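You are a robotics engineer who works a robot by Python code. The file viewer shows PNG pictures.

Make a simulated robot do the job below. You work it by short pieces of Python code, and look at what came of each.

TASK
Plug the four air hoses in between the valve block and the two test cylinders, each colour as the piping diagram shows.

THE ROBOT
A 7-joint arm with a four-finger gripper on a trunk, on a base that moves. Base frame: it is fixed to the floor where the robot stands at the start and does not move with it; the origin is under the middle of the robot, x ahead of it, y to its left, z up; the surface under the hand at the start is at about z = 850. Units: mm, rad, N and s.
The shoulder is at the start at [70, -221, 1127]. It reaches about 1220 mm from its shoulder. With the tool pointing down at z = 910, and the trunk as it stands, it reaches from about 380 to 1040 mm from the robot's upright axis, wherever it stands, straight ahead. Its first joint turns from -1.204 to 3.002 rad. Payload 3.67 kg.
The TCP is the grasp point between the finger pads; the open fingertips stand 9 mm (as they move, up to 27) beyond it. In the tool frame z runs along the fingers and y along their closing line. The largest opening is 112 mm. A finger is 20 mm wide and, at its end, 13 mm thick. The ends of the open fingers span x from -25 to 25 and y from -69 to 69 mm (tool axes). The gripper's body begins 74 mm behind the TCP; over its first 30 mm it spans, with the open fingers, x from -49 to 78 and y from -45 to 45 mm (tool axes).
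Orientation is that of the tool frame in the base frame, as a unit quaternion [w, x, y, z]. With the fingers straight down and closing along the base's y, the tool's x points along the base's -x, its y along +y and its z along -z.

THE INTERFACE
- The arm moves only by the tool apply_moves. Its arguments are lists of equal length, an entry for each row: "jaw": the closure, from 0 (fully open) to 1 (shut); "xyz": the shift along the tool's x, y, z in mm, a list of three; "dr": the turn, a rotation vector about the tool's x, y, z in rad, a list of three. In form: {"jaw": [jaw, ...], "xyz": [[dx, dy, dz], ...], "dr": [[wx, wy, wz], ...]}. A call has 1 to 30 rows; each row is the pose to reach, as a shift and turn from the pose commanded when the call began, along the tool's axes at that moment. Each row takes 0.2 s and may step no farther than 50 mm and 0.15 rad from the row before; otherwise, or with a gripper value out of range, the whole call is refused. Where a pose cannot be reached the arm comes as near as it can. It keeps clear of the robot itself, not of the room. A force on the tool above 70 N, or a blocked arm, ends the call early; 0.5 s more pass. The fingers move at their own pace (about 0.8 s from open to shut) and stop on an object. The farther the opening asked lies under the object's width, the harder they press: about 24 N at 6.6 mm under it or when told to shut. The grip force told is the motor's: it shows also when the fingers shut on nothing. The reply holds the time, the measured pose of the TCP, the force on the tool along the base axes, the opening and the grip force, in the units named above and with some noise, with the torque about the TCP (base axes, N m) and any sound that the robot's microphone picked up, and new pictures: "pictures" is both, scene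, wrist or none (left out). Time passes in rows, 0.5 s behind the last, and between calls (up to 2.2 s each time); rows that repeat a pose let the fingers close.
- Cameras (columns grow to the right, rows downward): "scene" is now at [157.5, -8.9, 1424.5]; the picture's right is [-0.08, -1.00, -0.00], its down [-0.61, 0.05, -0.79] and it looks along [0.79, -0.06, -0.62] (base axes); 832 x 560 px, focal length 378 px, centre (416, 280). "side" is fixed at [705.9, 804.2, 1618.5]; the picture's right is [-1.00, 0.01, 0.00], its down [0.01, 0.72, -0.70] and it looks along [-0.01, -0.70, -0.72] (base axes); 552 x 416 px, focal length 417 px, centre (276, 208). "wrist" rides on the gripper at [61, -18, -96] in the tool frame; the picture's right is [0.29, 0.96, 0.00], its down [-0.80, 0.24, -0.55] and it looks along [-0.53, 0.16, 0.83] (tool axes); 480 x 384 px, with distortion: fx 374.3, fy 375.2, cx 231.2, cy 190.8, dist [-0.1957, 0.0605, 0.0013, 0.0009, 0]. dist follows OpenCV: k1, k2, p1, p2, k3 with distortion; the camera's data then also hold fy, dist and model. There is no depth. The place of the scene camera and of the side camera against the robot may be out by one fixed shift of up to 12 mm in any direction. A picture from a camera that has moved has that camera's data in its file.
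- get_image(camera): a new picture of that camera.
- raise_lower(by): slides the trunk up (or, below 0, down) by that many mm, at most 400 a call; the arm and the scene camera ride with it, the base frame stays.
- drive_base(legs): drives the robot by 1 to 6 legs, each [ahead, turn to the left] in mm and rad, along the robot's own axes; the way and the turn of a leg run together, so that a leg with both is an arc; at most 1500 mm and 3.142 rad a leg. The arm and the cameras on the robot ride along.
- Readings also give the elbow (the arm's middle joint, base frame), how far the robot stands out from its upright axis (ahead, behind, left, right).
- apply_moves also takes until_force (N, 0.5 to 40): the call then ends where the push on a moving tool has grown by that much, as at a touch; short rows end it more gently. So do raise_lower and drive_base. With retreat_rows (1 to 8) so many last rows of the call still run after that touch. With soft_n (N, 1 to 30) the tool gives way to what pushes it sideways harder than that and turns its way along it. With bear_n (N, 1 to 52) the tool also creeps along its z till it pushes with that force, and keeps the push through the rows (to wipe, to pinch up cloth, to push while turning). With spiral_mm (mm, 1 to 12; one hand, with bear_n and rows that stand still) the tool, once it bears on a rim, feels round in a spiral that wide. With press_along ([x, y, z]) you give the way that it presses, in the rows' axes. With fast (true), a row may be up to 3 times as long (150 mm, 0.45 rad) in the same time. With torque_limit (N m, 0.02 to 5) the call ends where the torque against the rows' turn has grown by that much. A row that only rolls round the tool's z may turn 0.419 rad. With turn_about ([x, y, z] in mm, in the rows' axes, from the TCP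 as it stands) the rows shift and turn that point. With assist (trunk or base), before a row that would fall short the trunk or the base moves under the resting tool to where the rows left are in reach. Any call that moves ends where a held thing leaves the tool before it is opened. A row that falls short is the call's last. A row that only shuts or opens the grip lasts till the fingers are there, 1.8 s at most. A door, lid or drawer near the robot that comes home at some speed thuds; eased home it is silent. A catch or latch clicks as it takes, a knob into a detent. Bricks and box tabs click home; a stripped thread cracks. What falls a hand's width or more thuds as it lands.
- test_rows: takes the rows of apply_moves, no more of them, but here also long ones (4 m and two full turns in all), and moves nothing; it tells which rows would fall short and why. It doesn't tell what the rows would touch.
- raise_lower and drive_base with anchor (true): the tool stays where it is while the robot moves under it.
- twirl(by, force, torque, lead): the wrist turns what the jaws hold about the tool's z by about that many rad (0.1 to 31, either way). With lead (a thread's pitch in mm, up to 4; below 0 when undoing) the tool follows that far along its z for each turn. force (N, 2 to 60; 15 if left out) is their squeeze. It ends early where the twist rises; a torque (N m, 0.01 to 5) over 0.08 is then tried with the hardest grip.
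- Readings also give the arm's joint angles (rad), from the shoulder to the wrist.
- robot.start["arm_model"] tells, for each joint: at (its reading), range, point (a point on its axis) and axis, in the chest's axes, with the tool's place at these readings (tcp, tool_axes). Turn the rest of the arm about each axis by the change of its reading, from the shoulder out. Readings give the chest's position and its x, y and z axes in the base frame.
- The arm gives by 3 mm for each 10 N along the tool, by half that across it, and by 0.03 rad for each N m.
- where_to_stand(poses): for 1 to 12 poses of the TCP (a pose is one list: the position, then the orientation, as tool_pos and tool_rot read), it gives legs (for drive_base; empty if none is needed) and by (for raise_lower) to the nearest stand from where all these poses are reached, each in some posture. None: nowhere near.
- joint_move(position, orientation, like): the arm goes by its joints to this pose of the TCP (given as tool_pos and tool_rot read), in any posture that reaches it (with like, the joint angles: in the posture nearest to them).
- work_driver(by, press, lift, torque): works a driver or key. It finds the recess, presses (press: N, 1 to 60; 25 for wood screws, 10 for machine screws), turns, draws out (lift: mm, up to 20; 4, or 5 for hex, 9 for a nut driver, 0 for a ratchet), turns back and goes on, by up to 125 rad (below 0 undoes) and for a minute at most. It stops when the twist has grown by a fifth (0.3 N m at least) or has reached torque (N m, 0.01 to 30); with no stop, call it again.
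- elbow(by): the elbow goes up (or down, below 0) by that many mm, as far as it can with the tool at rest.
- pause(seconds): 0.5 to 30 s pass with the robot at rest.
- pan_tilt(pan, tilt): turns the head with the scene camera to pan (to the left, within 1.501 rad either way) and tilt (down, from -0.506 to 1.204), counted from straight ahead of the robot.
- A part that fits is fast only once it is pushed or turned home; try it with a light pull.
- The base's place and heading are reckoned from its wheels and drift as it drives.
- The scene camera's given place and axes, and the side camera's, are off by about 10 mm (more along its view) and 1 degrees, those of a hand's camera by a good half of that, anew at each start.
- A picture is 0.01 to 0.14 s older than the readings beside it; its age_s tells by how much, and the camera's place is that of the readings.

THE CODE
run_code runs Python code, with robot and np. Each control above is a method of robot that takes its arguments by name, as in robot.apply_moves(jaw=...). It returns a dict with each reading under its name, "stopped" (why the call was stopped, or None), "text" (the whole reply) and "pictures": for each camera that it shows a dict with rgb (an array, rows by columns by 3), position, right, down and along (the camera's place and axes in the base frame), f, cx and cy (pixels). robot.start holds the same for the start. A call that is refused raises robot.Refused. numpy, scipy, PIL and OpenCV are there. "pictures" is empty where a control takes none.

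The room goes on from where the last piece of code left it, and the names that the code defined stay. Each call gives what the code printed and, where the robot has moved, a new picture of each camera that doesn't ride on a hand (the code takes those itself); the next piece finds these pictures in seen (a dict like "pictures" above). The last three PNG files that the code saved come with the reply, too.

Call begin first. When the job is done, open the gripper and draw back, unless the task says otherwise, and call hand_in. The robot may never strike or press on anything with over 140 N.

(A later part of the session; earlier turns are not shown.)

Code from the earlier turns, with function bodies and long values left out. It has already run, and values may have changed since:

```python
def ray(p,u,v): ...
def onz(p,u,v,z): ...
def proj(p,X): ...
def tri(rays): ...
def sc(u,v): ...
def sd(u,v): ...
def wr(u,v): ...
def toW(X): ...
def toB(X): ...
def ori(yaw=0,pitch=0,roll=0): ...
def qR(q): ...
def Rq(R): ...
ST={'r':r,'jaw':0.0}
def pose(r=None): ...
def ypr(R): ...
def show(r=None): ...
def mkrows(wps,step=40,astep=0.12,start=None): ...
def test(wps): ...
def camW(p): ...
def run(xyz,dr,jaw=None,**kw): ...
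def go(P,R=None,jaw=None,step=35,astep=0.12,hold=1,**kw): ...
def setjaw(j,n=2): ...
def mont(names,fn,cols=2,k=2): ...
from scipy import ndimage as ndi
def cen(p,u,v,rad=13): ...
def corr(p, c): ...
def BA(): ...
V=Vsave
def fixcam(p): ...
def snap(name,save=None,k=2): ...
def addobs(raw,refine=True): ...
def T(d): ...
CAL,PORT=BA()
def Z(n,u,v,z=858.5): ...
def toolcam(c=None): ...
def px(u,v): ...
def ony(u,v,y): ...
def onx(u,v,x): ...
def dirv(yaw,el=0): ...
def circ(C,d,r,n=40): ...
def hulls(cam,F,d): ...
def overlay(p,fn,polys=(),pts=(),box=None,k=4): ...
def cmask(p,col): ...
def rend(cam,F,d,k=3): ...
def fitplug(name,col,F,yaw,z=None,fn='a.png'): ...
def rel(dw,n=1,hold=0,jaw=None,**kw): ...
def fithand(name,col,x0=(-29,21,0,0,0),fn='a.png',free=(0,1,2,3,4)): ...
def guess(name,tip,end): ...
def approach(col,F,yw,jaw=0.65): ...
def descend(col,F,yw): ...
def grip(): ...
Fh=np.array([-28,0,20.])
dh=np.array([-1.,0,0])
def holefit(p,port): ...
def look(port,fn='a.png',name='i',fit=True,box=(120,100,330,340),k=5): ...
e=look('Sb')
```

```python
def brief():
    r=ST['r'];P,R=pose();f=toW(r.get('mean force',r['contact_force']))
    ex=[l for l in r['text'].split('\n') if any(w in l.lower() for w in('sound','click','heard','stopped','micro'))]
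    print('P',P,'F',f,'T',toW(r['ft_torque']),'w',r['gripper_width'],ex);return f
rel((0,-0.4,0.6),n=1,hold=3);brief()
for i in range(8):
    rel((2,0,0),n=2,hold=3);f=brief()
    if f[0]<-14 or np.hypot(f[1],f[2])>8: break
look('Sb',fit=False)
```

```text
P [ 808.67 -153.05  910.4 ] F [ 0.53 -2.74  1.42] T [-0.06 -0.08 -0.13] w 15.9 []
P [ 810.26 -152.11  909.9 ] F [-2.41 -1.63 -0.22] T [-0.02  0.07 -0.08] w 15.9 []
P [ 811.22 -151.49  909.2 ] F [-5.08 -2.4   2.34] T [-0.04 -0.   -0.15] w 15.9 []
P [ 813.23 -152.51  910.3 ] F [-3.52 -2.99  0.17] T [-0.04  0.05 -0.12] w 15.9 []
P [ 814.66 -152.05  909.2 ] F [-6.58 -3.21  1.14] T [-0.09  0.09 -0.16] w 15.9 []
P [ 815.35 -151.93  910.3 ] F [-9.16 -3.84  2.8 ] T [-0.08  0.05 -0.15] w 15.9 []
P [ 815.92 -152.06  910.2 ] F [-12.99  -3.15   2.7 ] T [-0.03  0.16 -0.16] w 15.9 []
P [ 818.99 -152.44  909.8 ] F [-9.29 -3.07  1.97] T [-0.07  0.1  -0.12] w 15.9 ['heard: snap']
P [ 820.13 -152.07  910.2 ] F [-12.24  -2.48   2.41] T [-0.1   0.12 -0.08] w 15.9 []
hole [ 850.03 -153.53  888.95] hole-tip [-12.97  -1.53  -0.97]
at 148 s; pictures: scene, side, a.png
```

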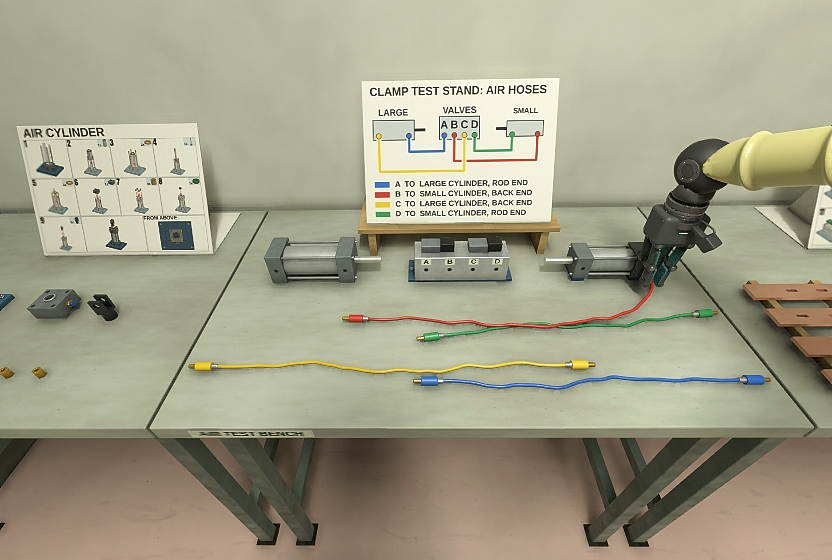

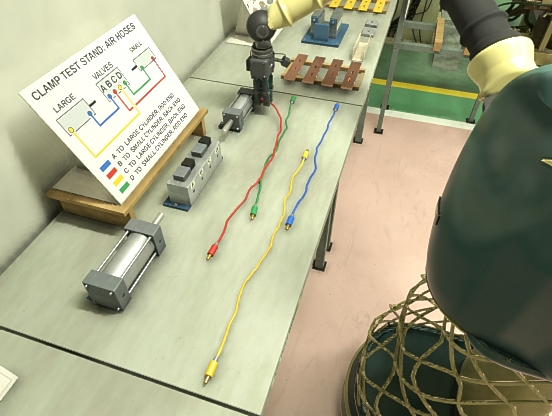

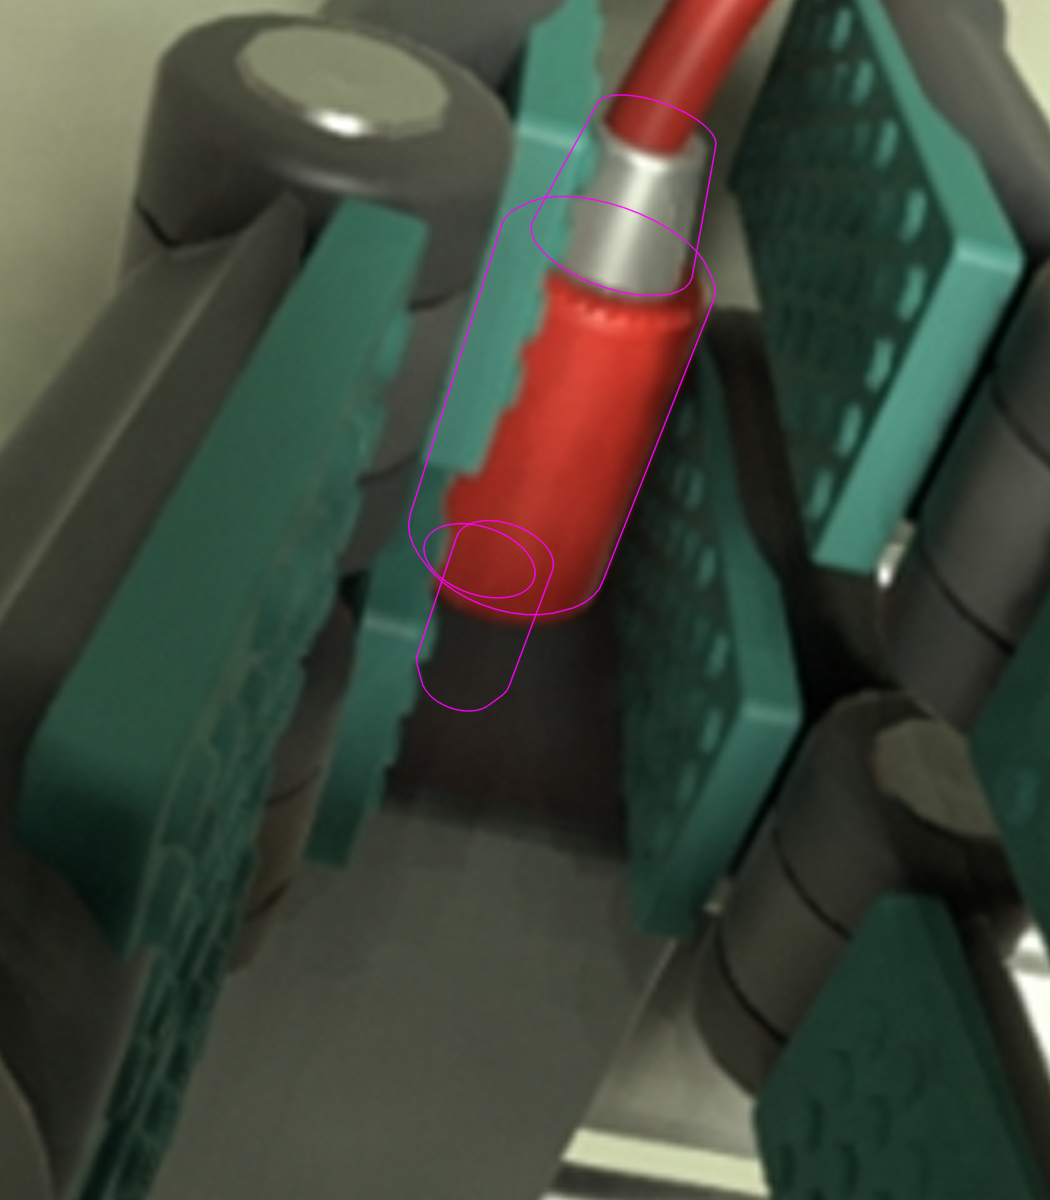

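```python
rel((0,-0.5,0.4),n=1,hold=3);brief()
for i in range(4):
    rel((1.5,0,0),n=2,hold=3);f=brief()
    if f[0]<-20: break
look('Sb',fit=False,fn='b.png')
for i in range(10):
    rel((-1.5,0,0),n=1,hold=3);f=brief()
    if f[0]>3: break
look('Sb',fit=False)
```

```text
P [ 820.16 -152.16  910.2 ] F [-12.6   -2.94   2.33] T [-0.05  0.16 -0.12] w 15.9 []
P [ 820.16 -152.16  910.3 ] F [-15.83  -2.     0.91] T [-0.05  0.17 -0.15] w 15.9 []
P [ 820.38 -152.19  910.3 ] F [-22.09  -2.35   1.78] T [-0.07  0.28 -0.11] w 15.9 []
hole [ 850.03 -153.53  888.95] hole-tip [-13.1   -1.39  -0.82]
P [ 820.38 -152.19  910.3 ] F [-19.57  -2.89   1.11] T [-0.08  0.27 -0.11] w 15.9 []
P [ 820.25 -152.13  910.2 ] F [-13.23  -3.04   0.69] T [-0.03  0.19 -0.12] w 15.9 []
P [ 820.25 -152.13  910.1 ] F [-10.47  -2.26   0.08] T [-0.04  0.21 -0.1 ] w 15.9 []
P [ 820.16 -152.16  910.  ] F [-4.7  -2.74  0.21] T [-0.05  0.12 -0.12] w 15.9 []
P [ 820.16 -152.16  910.  ] F [-1.13 -2.16 -0.9 ] T [-0.02  0.11 -0.09] w 15.9 []
P [ 820.06 -152.19  909.8 ] F [ 4.27 -1.82 -1.29] T [-0.04 -0.01 -0.11] w 15.9 []
hole [ 850.03 -153.53  888.95] hole-tip [-12.98  -1.32  -0.94]
at 157 s; pictures: scene, side, b.png, a.png
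```

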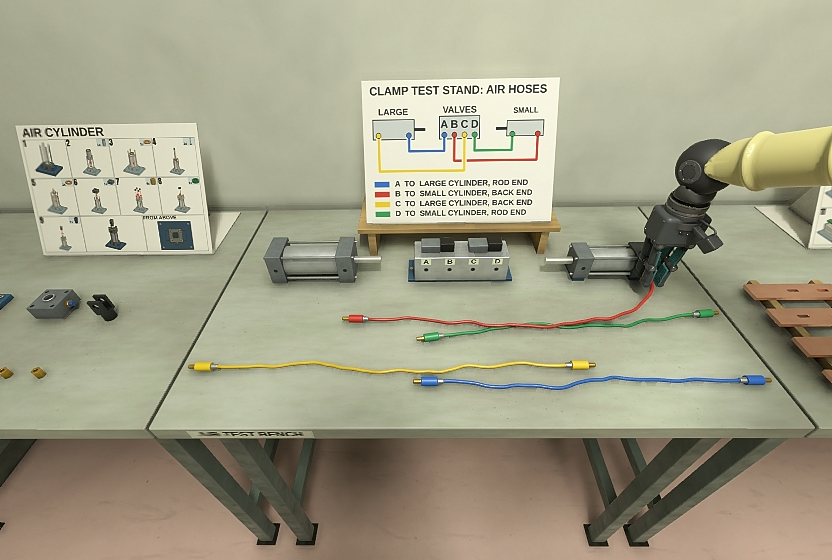

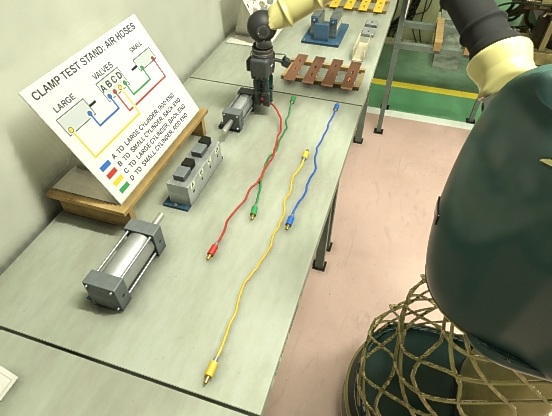

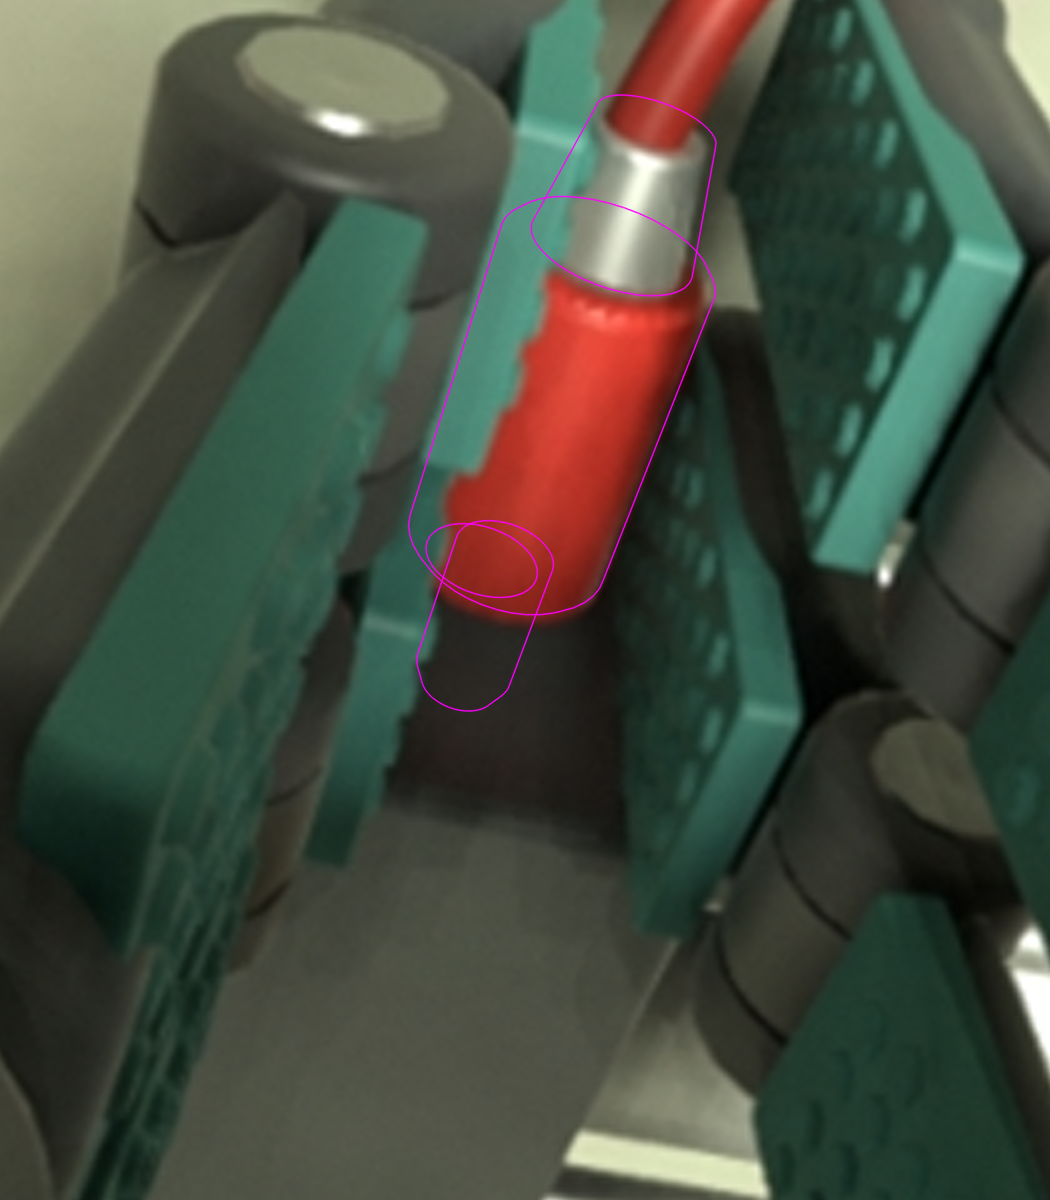

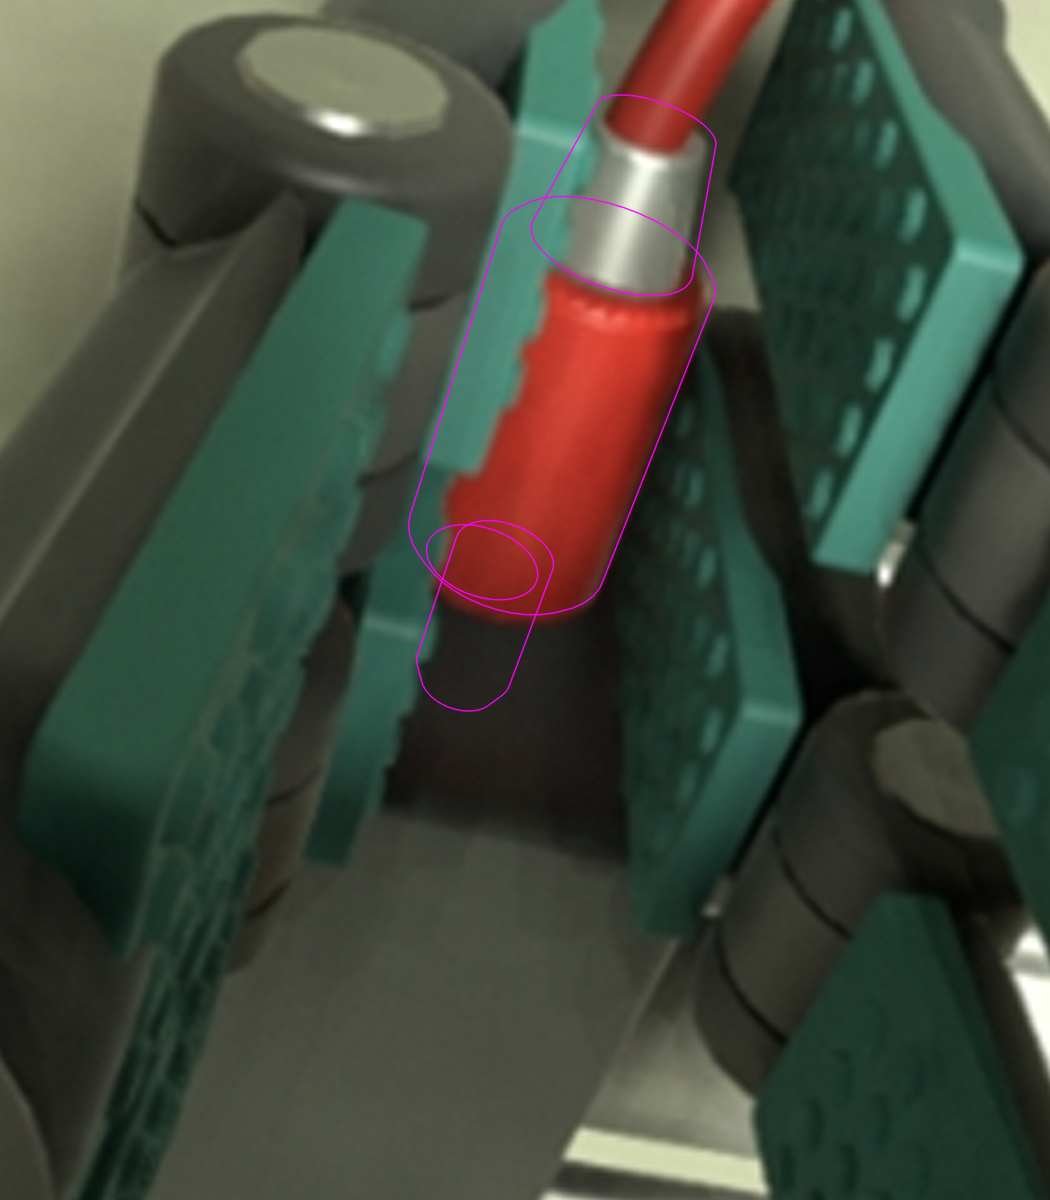

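```python
def release():
    setjaw(0.74,3);brief()
    rel((-3,0,0),n=1);rel((-5,0,75),n=6,hold=1);brief()
rel((1.2,0,0),n=1,hold=3);brief()
release()
go((835,-130,1000),ori(-50,0),jaw=0.3);snap('c','b.png')
go((760,100,1000),ori(0,0),jaw=0.6)
S=camW(robot.get_image(camera='scene')['pictures']['scene']);X=onz(S,354,319,858);print(X)
go((X[0]+5,X[1]-35,950),ori(90,0));show();snap('h','a.png')
```

```text
P [ 819.97 -152.22  909.8 ] F [ 2.32 -1.64 -0.42] T [-0.02  0.   -0.13] w 15.9 []
P [ 819.34 -151.58  910.5 ] F [ 0.82 -0.47 -0.18] T [ 0.02 -0.    0.02] w 29.4 []
P [ 812.48 -151.81  984.1 ] F [ 0.38 -0.19 -0.4 ] T [ 0.02 -0.03 -0.01] w 29.4 []
[722.34 446.21 858.  ]
t 169.7 P [727.88 411.55 949.3 ] ypr [89.73  0.2   0.28] F [0.54 0.6  0.8 ] T [ 0.03  0.01 -0.02] w 44.5 ff 0.1 q [2.122, 0.264, 1.018, 1.864, -1.11, -1.087, -0.232] stop None
   >> ["joints allow a turn about the tool's z of: [3.84, -2.793]"]
at 170 s; pictures: scene, side, b.png, a.png
```

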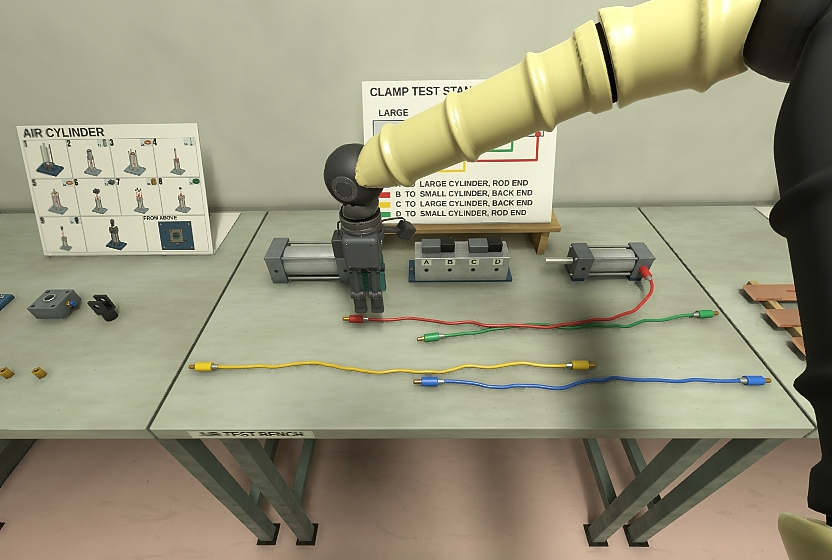

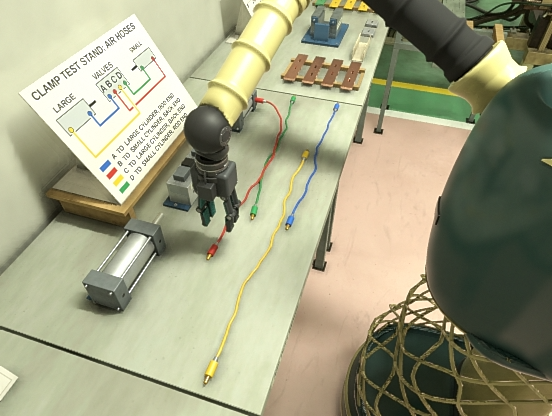

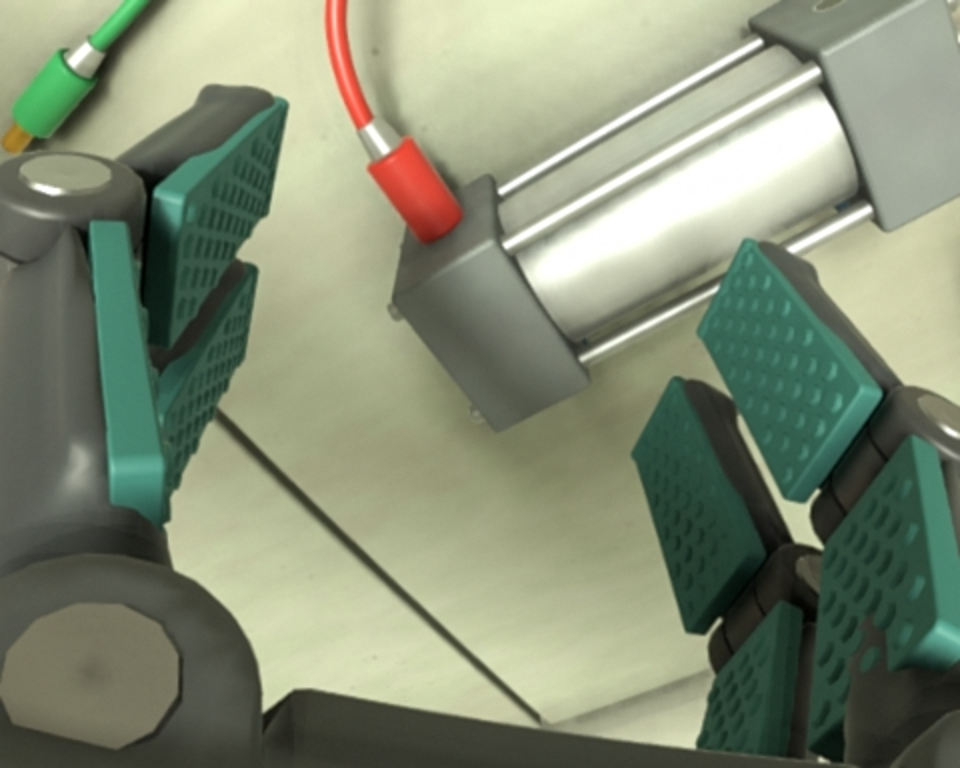

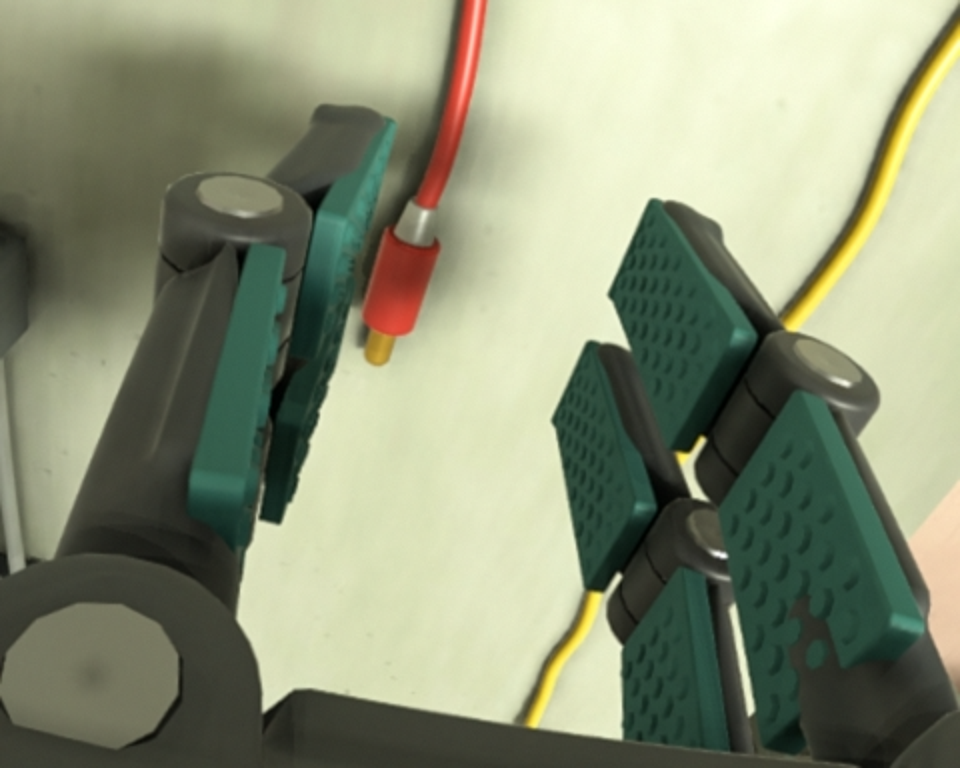

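```python
F,yw=guess('h',(376,365),(427,203));F,yw=fitplug('h','red',F,yw)
F,yw=approach('red',F,yw)
F,yw=descend('red',F,yw)
def sethand():
    global Fh,dh
    p=V['h2'];f=p['R'].T@(F-p['P']);Fh=np.array([f[0]-0.2,-0.35,20.]);dh=np.array([-1.,0,0])
sethand();grip()
rel((0,0,40),n=4,hold=1)
p=snap('g1');overlay(p,'a.png',hulls(toolcam(),Fh,dh).values(),k=5,box=(120,100,330,340));
```

```text
len 53.690880752239885
fit h [740.72 461.86 858.5 ] 87.95710321968298 in tool [-49.84 -12.77  90.91]
fit h [739.55 461.65 858.5 ] 88.34057302828303 in tool [-27.71   0.01  40.52]
t 176.1 P [739.13 433.91 877.8 ] ypr [88.17 -0.07 -0.09] F [ 0.28 -0.22 -0.2 ] T [ 0.05  0.03 -0.05] w 39.1 ff 0.0 q [2.042, 0.187, 0.962, 1.812, -1.175, -1.009, -0.176] stop stopped in row 13: the force on the tool changed by as much as was asked; the commanded pose now lies on the row's line, as far along as the tool got
   >> ["joints allow a turn about the tool's z of: [3.665, -2.793]", "stopped in row 13: the force on the tool changed by as much as was asked; the commanded pose now lies on the row's line, as far along as the tool got"]
fit h2 [740.46 462.45 858.2 ] 88.48336013528595 in tool [-29.38  -0.14  19.92]
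t 178.8 P [739.88 433.2  877.8 ] ypr [88.17 -0.07 -0.09] F [-0.47  0.48  1.  ] T [ 0.01 -0.01  0.  ] w 16.0 ff 23.5 q [2.042, 0.187, 0.962, 1.813, -1.173, -1.009, -0.176] stop None
   >> ['mean force: [-0.1, -0.08, 0.37]', "joints allow a turn about the tool's z of: [3.665, -2.793]"]
at 181 s; pictures: scene, side, b.png, a.png
```

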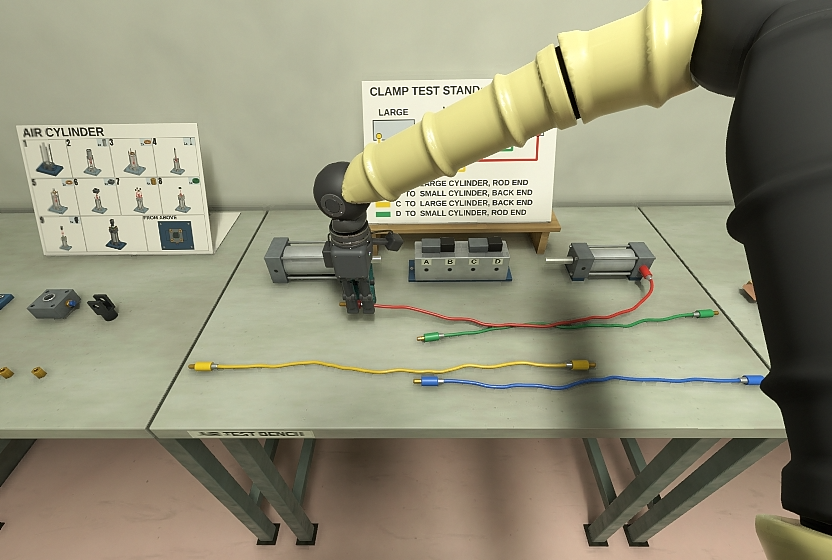

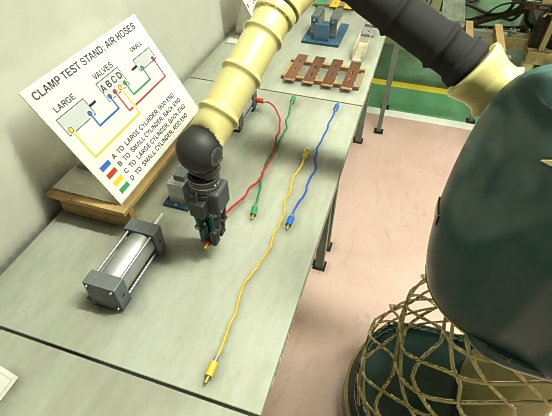

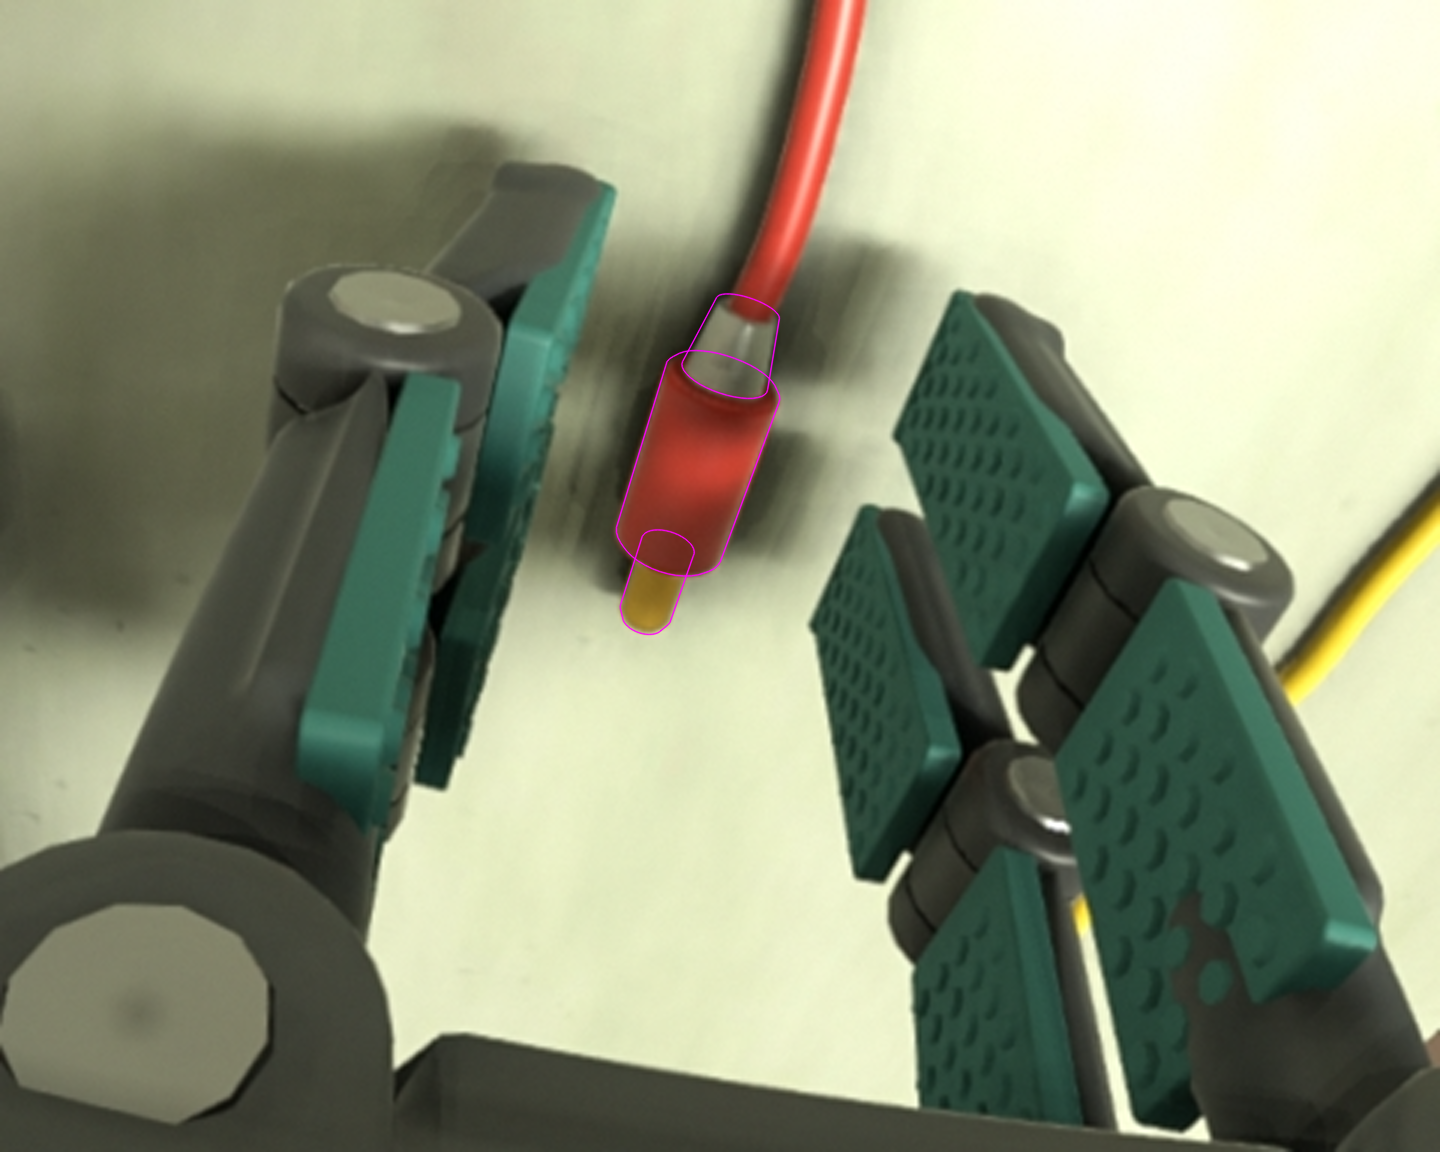

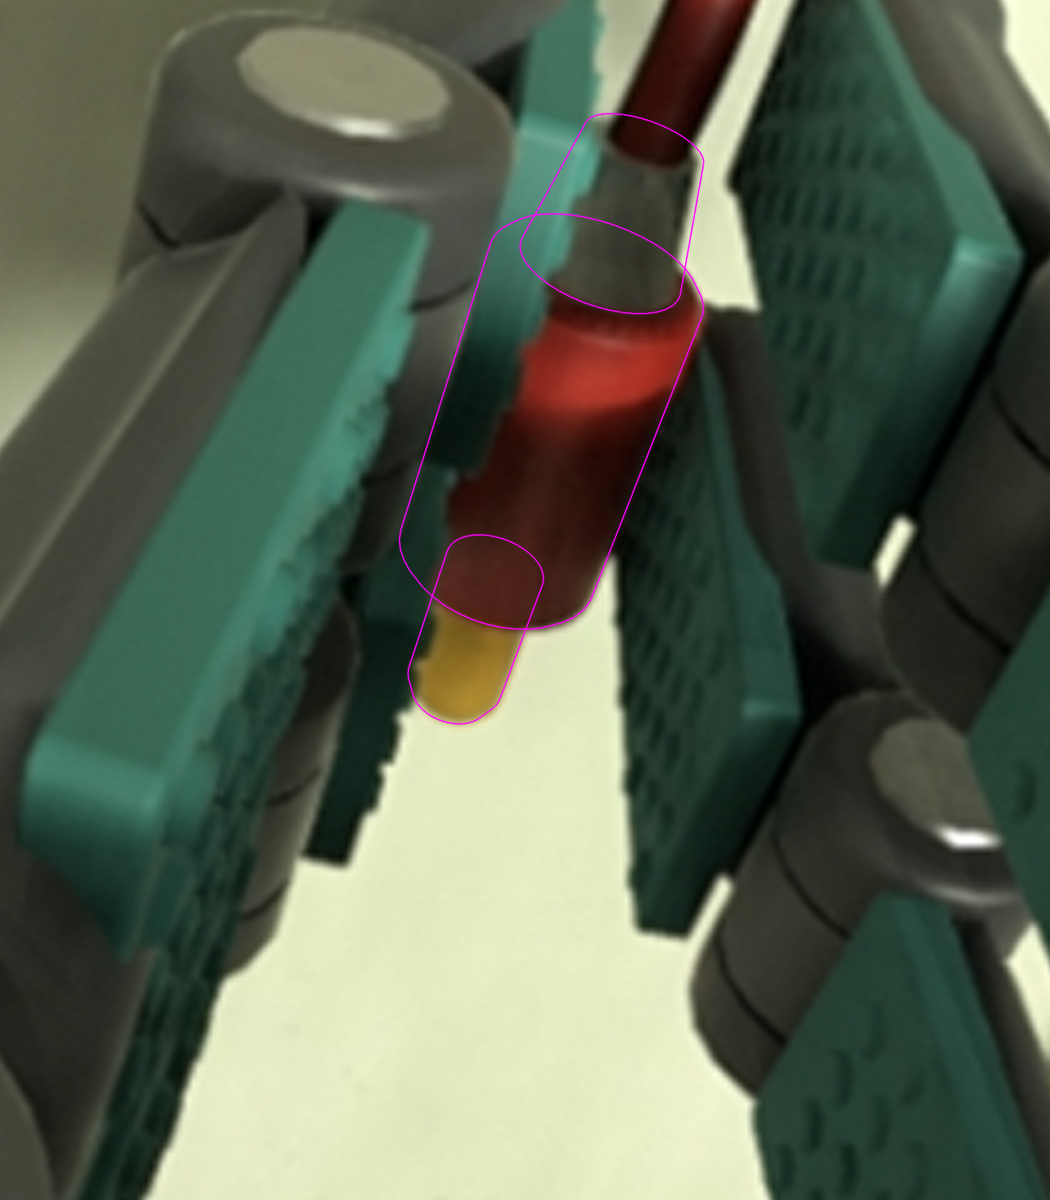

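```python
def align(port,yaw=0):
    X=PORT[port]
    go((X[0]+Fh[0]-15-21,X[1]-Fh[1],X[2]+Fh[2]),ori(yaw,0),step=10,astep=0.07);show()
    e1=look(port,fn='b.png');P1=pose()[0]
    rel((e1[0]-12,e1[1],e1[2]),n=3,hold=2)
    e2=look(port);return e2
go((765,380,950),ori(60,0),step=12,astep=0.07)
go((780,280,940),ori(10,0),step=12,astep=0.07)
e=align('B')
```

```text
t 187.8 P [784.27 257.   908.5 ] ypr [ 0.35  0.02 -0.11] F [-0.4   1.24 -0.6 ] T [ 0.03 -0.01  0.01] w 16.0 ff 23.8 q [2.267, 0.328, 0.644, 1.876, -0.969, -0.866, 0.993] stop None
   >> ["joints allow a turn about the tool's z of: [2.967, -4.189]"]
hole [850.33 256.66 889.28] hole-tip [21.46 -0.23  0.86]
hole [850.33 257.16 888.84] hole-tip [12.39  0.06 -1.37]
at 190 s; pictures: scene, side, b.png, a.png
```

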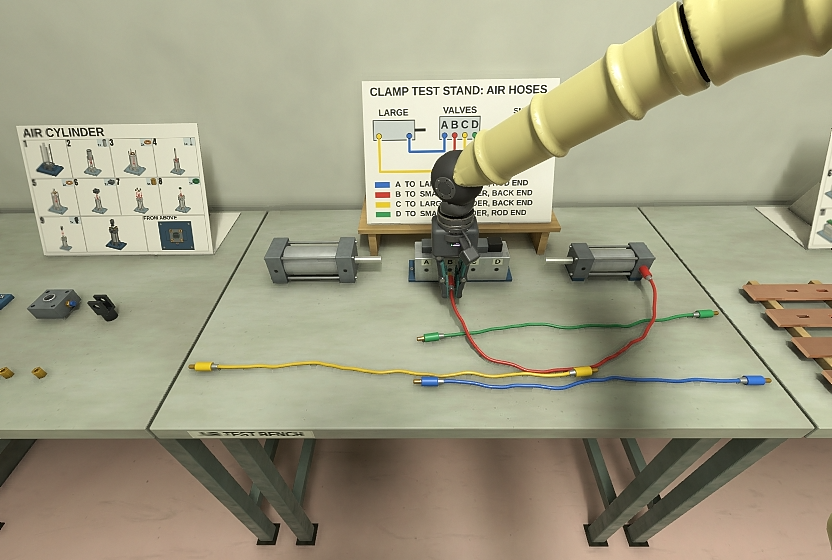

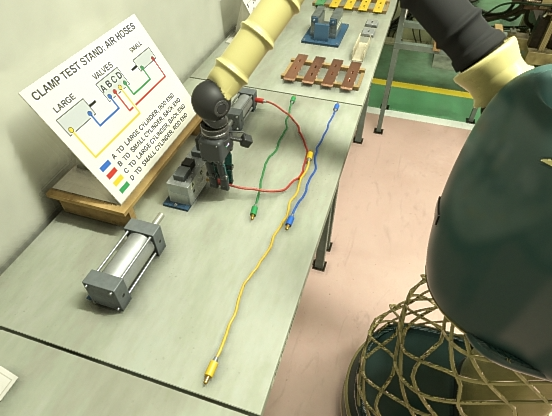

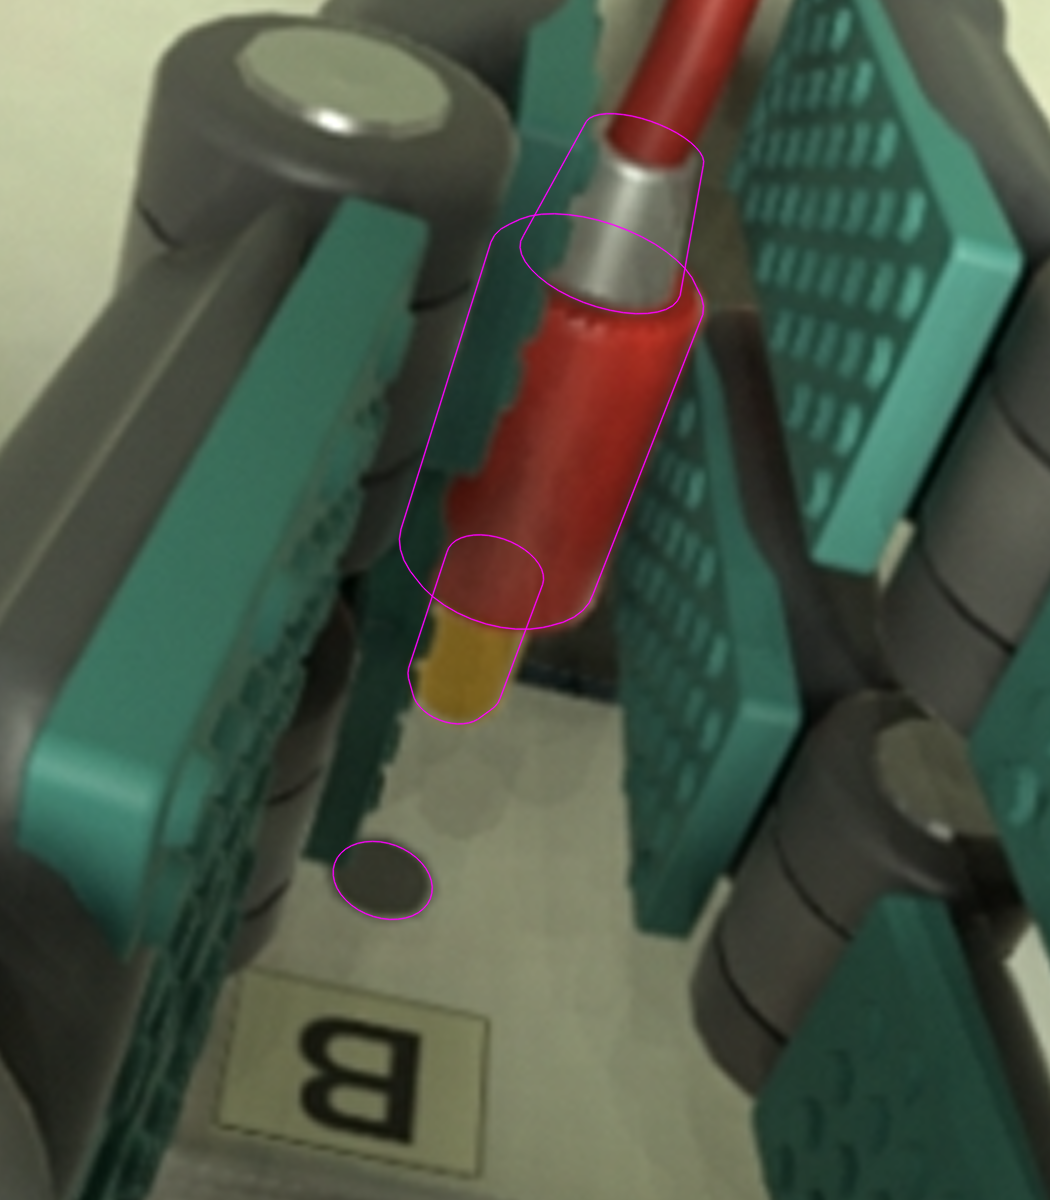

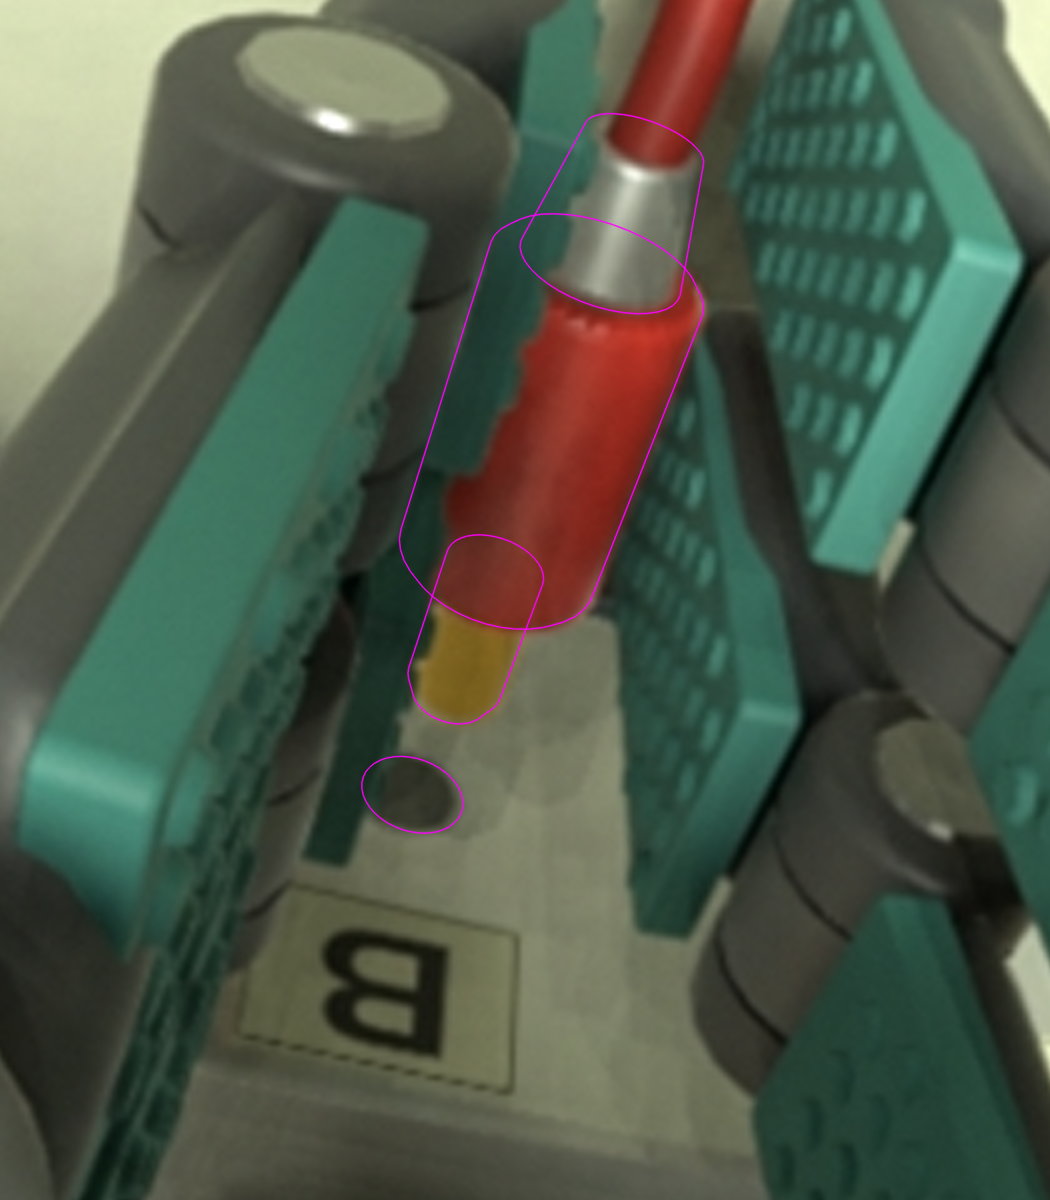

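```python
def insert(port,e,fmax=20):
    rel((e[0]-5,e[1]-0.2,e[2]*0.5),n=3,hold=2)
    snapd=False;f=np.zeros(3)
    for i in range(20):
        lat=np.clip(f[1:]*0.2,-0.7,0.7)*(np.abs(f[1:])>1.0)
        rel((2,lat[0],lat[1]),n=2,hold=3);f=brief()
        snapd|='snap' in ST['r']['text']
        depth=pose()[0][0]-Fh[0]+15-PORT[port][0]
        if f[0]<-fmax or np.hypot(f[1],f[2])>10 or (depth<3 and f[0]<-9): break
    print('snap',snapd,'depth',depth);return snapd,depth
def pulltest():
    u0=pose()[0][0]
    for i in range(12):
        rel((-1.5,0,0),n=1,hold=3);f=toW(ST['r'].get('mean force'))
        if f[0]>3.5: break
    brief();mv=pose()[0][0]-u0;print('pull',f,'moved',mv)
    rel((1.5,0,0),n=1,hold=3);brief();return f[0]>3.5 and mv>-2
ok,dp=insert('B',e)
if ok and dp>11: print(pulltest())
look('B',fit=False);
```

```text
P [803.84 256.62 909.9 ] F [ 0.18  0.02 -0.5 ] T [-0.02 -0.01  0.01] w 16.0 []
P [804.25 256.96 909.  ] F [ 0.23  0.13 -0.1 ] T [0.02 0.04 0.  ] w 16.0 []
P [807.2  257.92 910.  ] F [ 0.2  -0.02 -0.25] T [ 0.   -0.01  0.  ] w 16.0 []
P [806.88 257.61 908.7 ] F [-0.25 -0.55  0.48] T [ 0.01 -0.03 -0.03] w 16.0 []
P [812.55 258.29 909.  ] F [-3.48 -1.69  0.68] T [-0.04  0.02 -0.04] w 16.0 []
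P [812.   256.74 909.2 ] F [-3.08  0.22  0.09] T [-0.01  0.04  0.01] w 16.0 []
P [814.27 255.58 910.3 ] F [-5.69  0.3   0.06] T [-0.01  0.11  0.  ] w 16.0 []
P [814.8  255.55 910.3 ] F [-7.56  0.05  0.08] T [0.01 0.14 0.  ] w 16.0 []
P [815.99 257.72 910.5 ] F [-10.91   0.05   0.76] T [-0.   0.2  0. ] w 16.0 []
P [816.4  257.75 910.6 ] F [-12.86   0.44   0.6 ] T [ 0.    0.21 -0.01] w 16.0 []
P [820.3  258.06 910.9 ] F [-10.15   0.24   0.74] T [0.02 0.14 0.01] w 16.0 ['heard: snap']
P [820.74 257.68 909.7 ] F [-15.74   0.2    1.38] T [-0.    0.21 -0.07] w 16.0 []
P [820.74 257.68 909.7 ] F [-19.06  -0.24   1.6 ] T [ 0.    0.28 -0.01] w 15.7 []
P [821.24 257.74 909.7 ] F [-24.24  -0.45  -0.74] T [ 0.01  0.42 -0.01] w 16.2 []
snap True depth 15.501891158244462
P [821.24 257.42 910.5 ] F [ 5.27  1.05 -3.03] T [-0.03  0.01 -0.01] w 16.2 []
pull [ 5.27  1.05 -3.03] moved -0.002640646472059416
P [821.24 257.42 910.5 ] F [ 2.66  0.74 -2.43] T [ 0.05 -0.02  0.04] w 16.2 []
True
hole [850.33 257.13 889.06] hole-tip [-15.49  -0.35  -1.43]
at 214 s; pictures: scene, side, a.png
```

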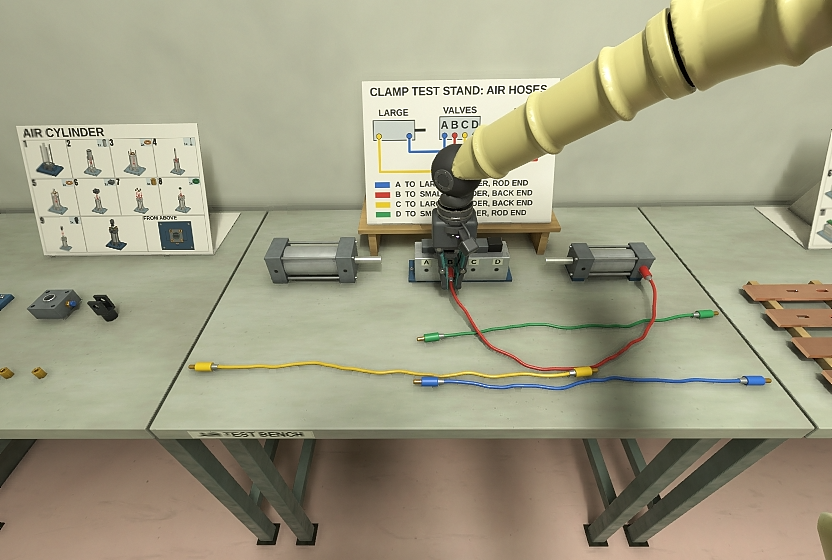

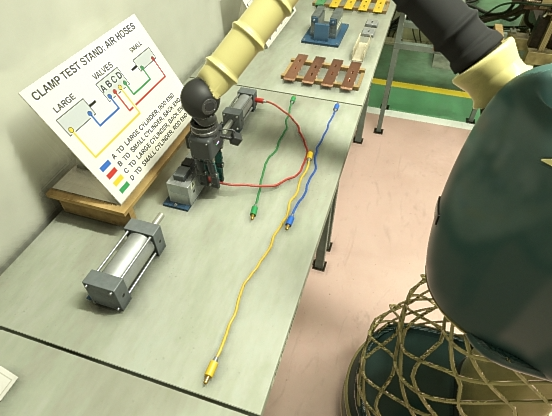

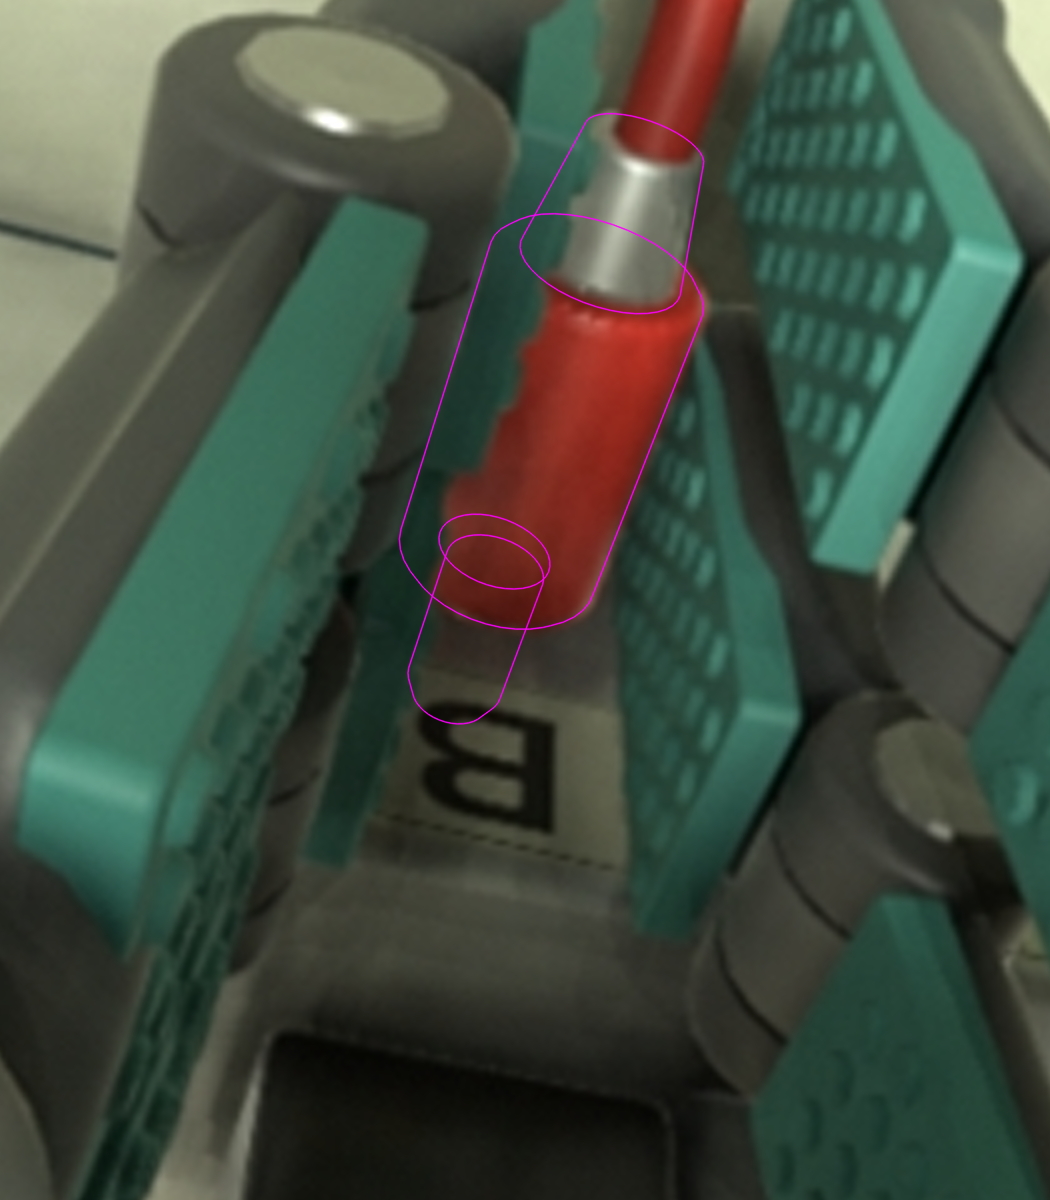

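```python
release()
go((700,270,990),ori(40,0),jaw=0.6)
go((690,265,950),ori(98,0));show();snap('h','a.png')
```

```text
P [819.49 256.33 910.6 ] F [ 0.4   0.36 -0.48] T [ 0.03 -0.01 -0.01] w 29.4 []
P [811.75 257.19 985.9 ] F [ 0.03 -0.1  -0.7 ] T [0.01 0.03 0.01] w 29.4 []
t 221.5 P [691.4  266.22 951.9 ] ypr [98.14  0.1  -0.24] F [0.22 0.28 0.8 ] T [-0.03  0.   -0.02] w 44.5 ff 0.0 q [2.213, 0.536, 0.916, 2.094, -1.199, -1.079, -0.431] stop None
   >> ["joints allow a turn about the tool's z of: [4.538, -2.618]"]
at 222 s; pictures: scene, side, a.png
```

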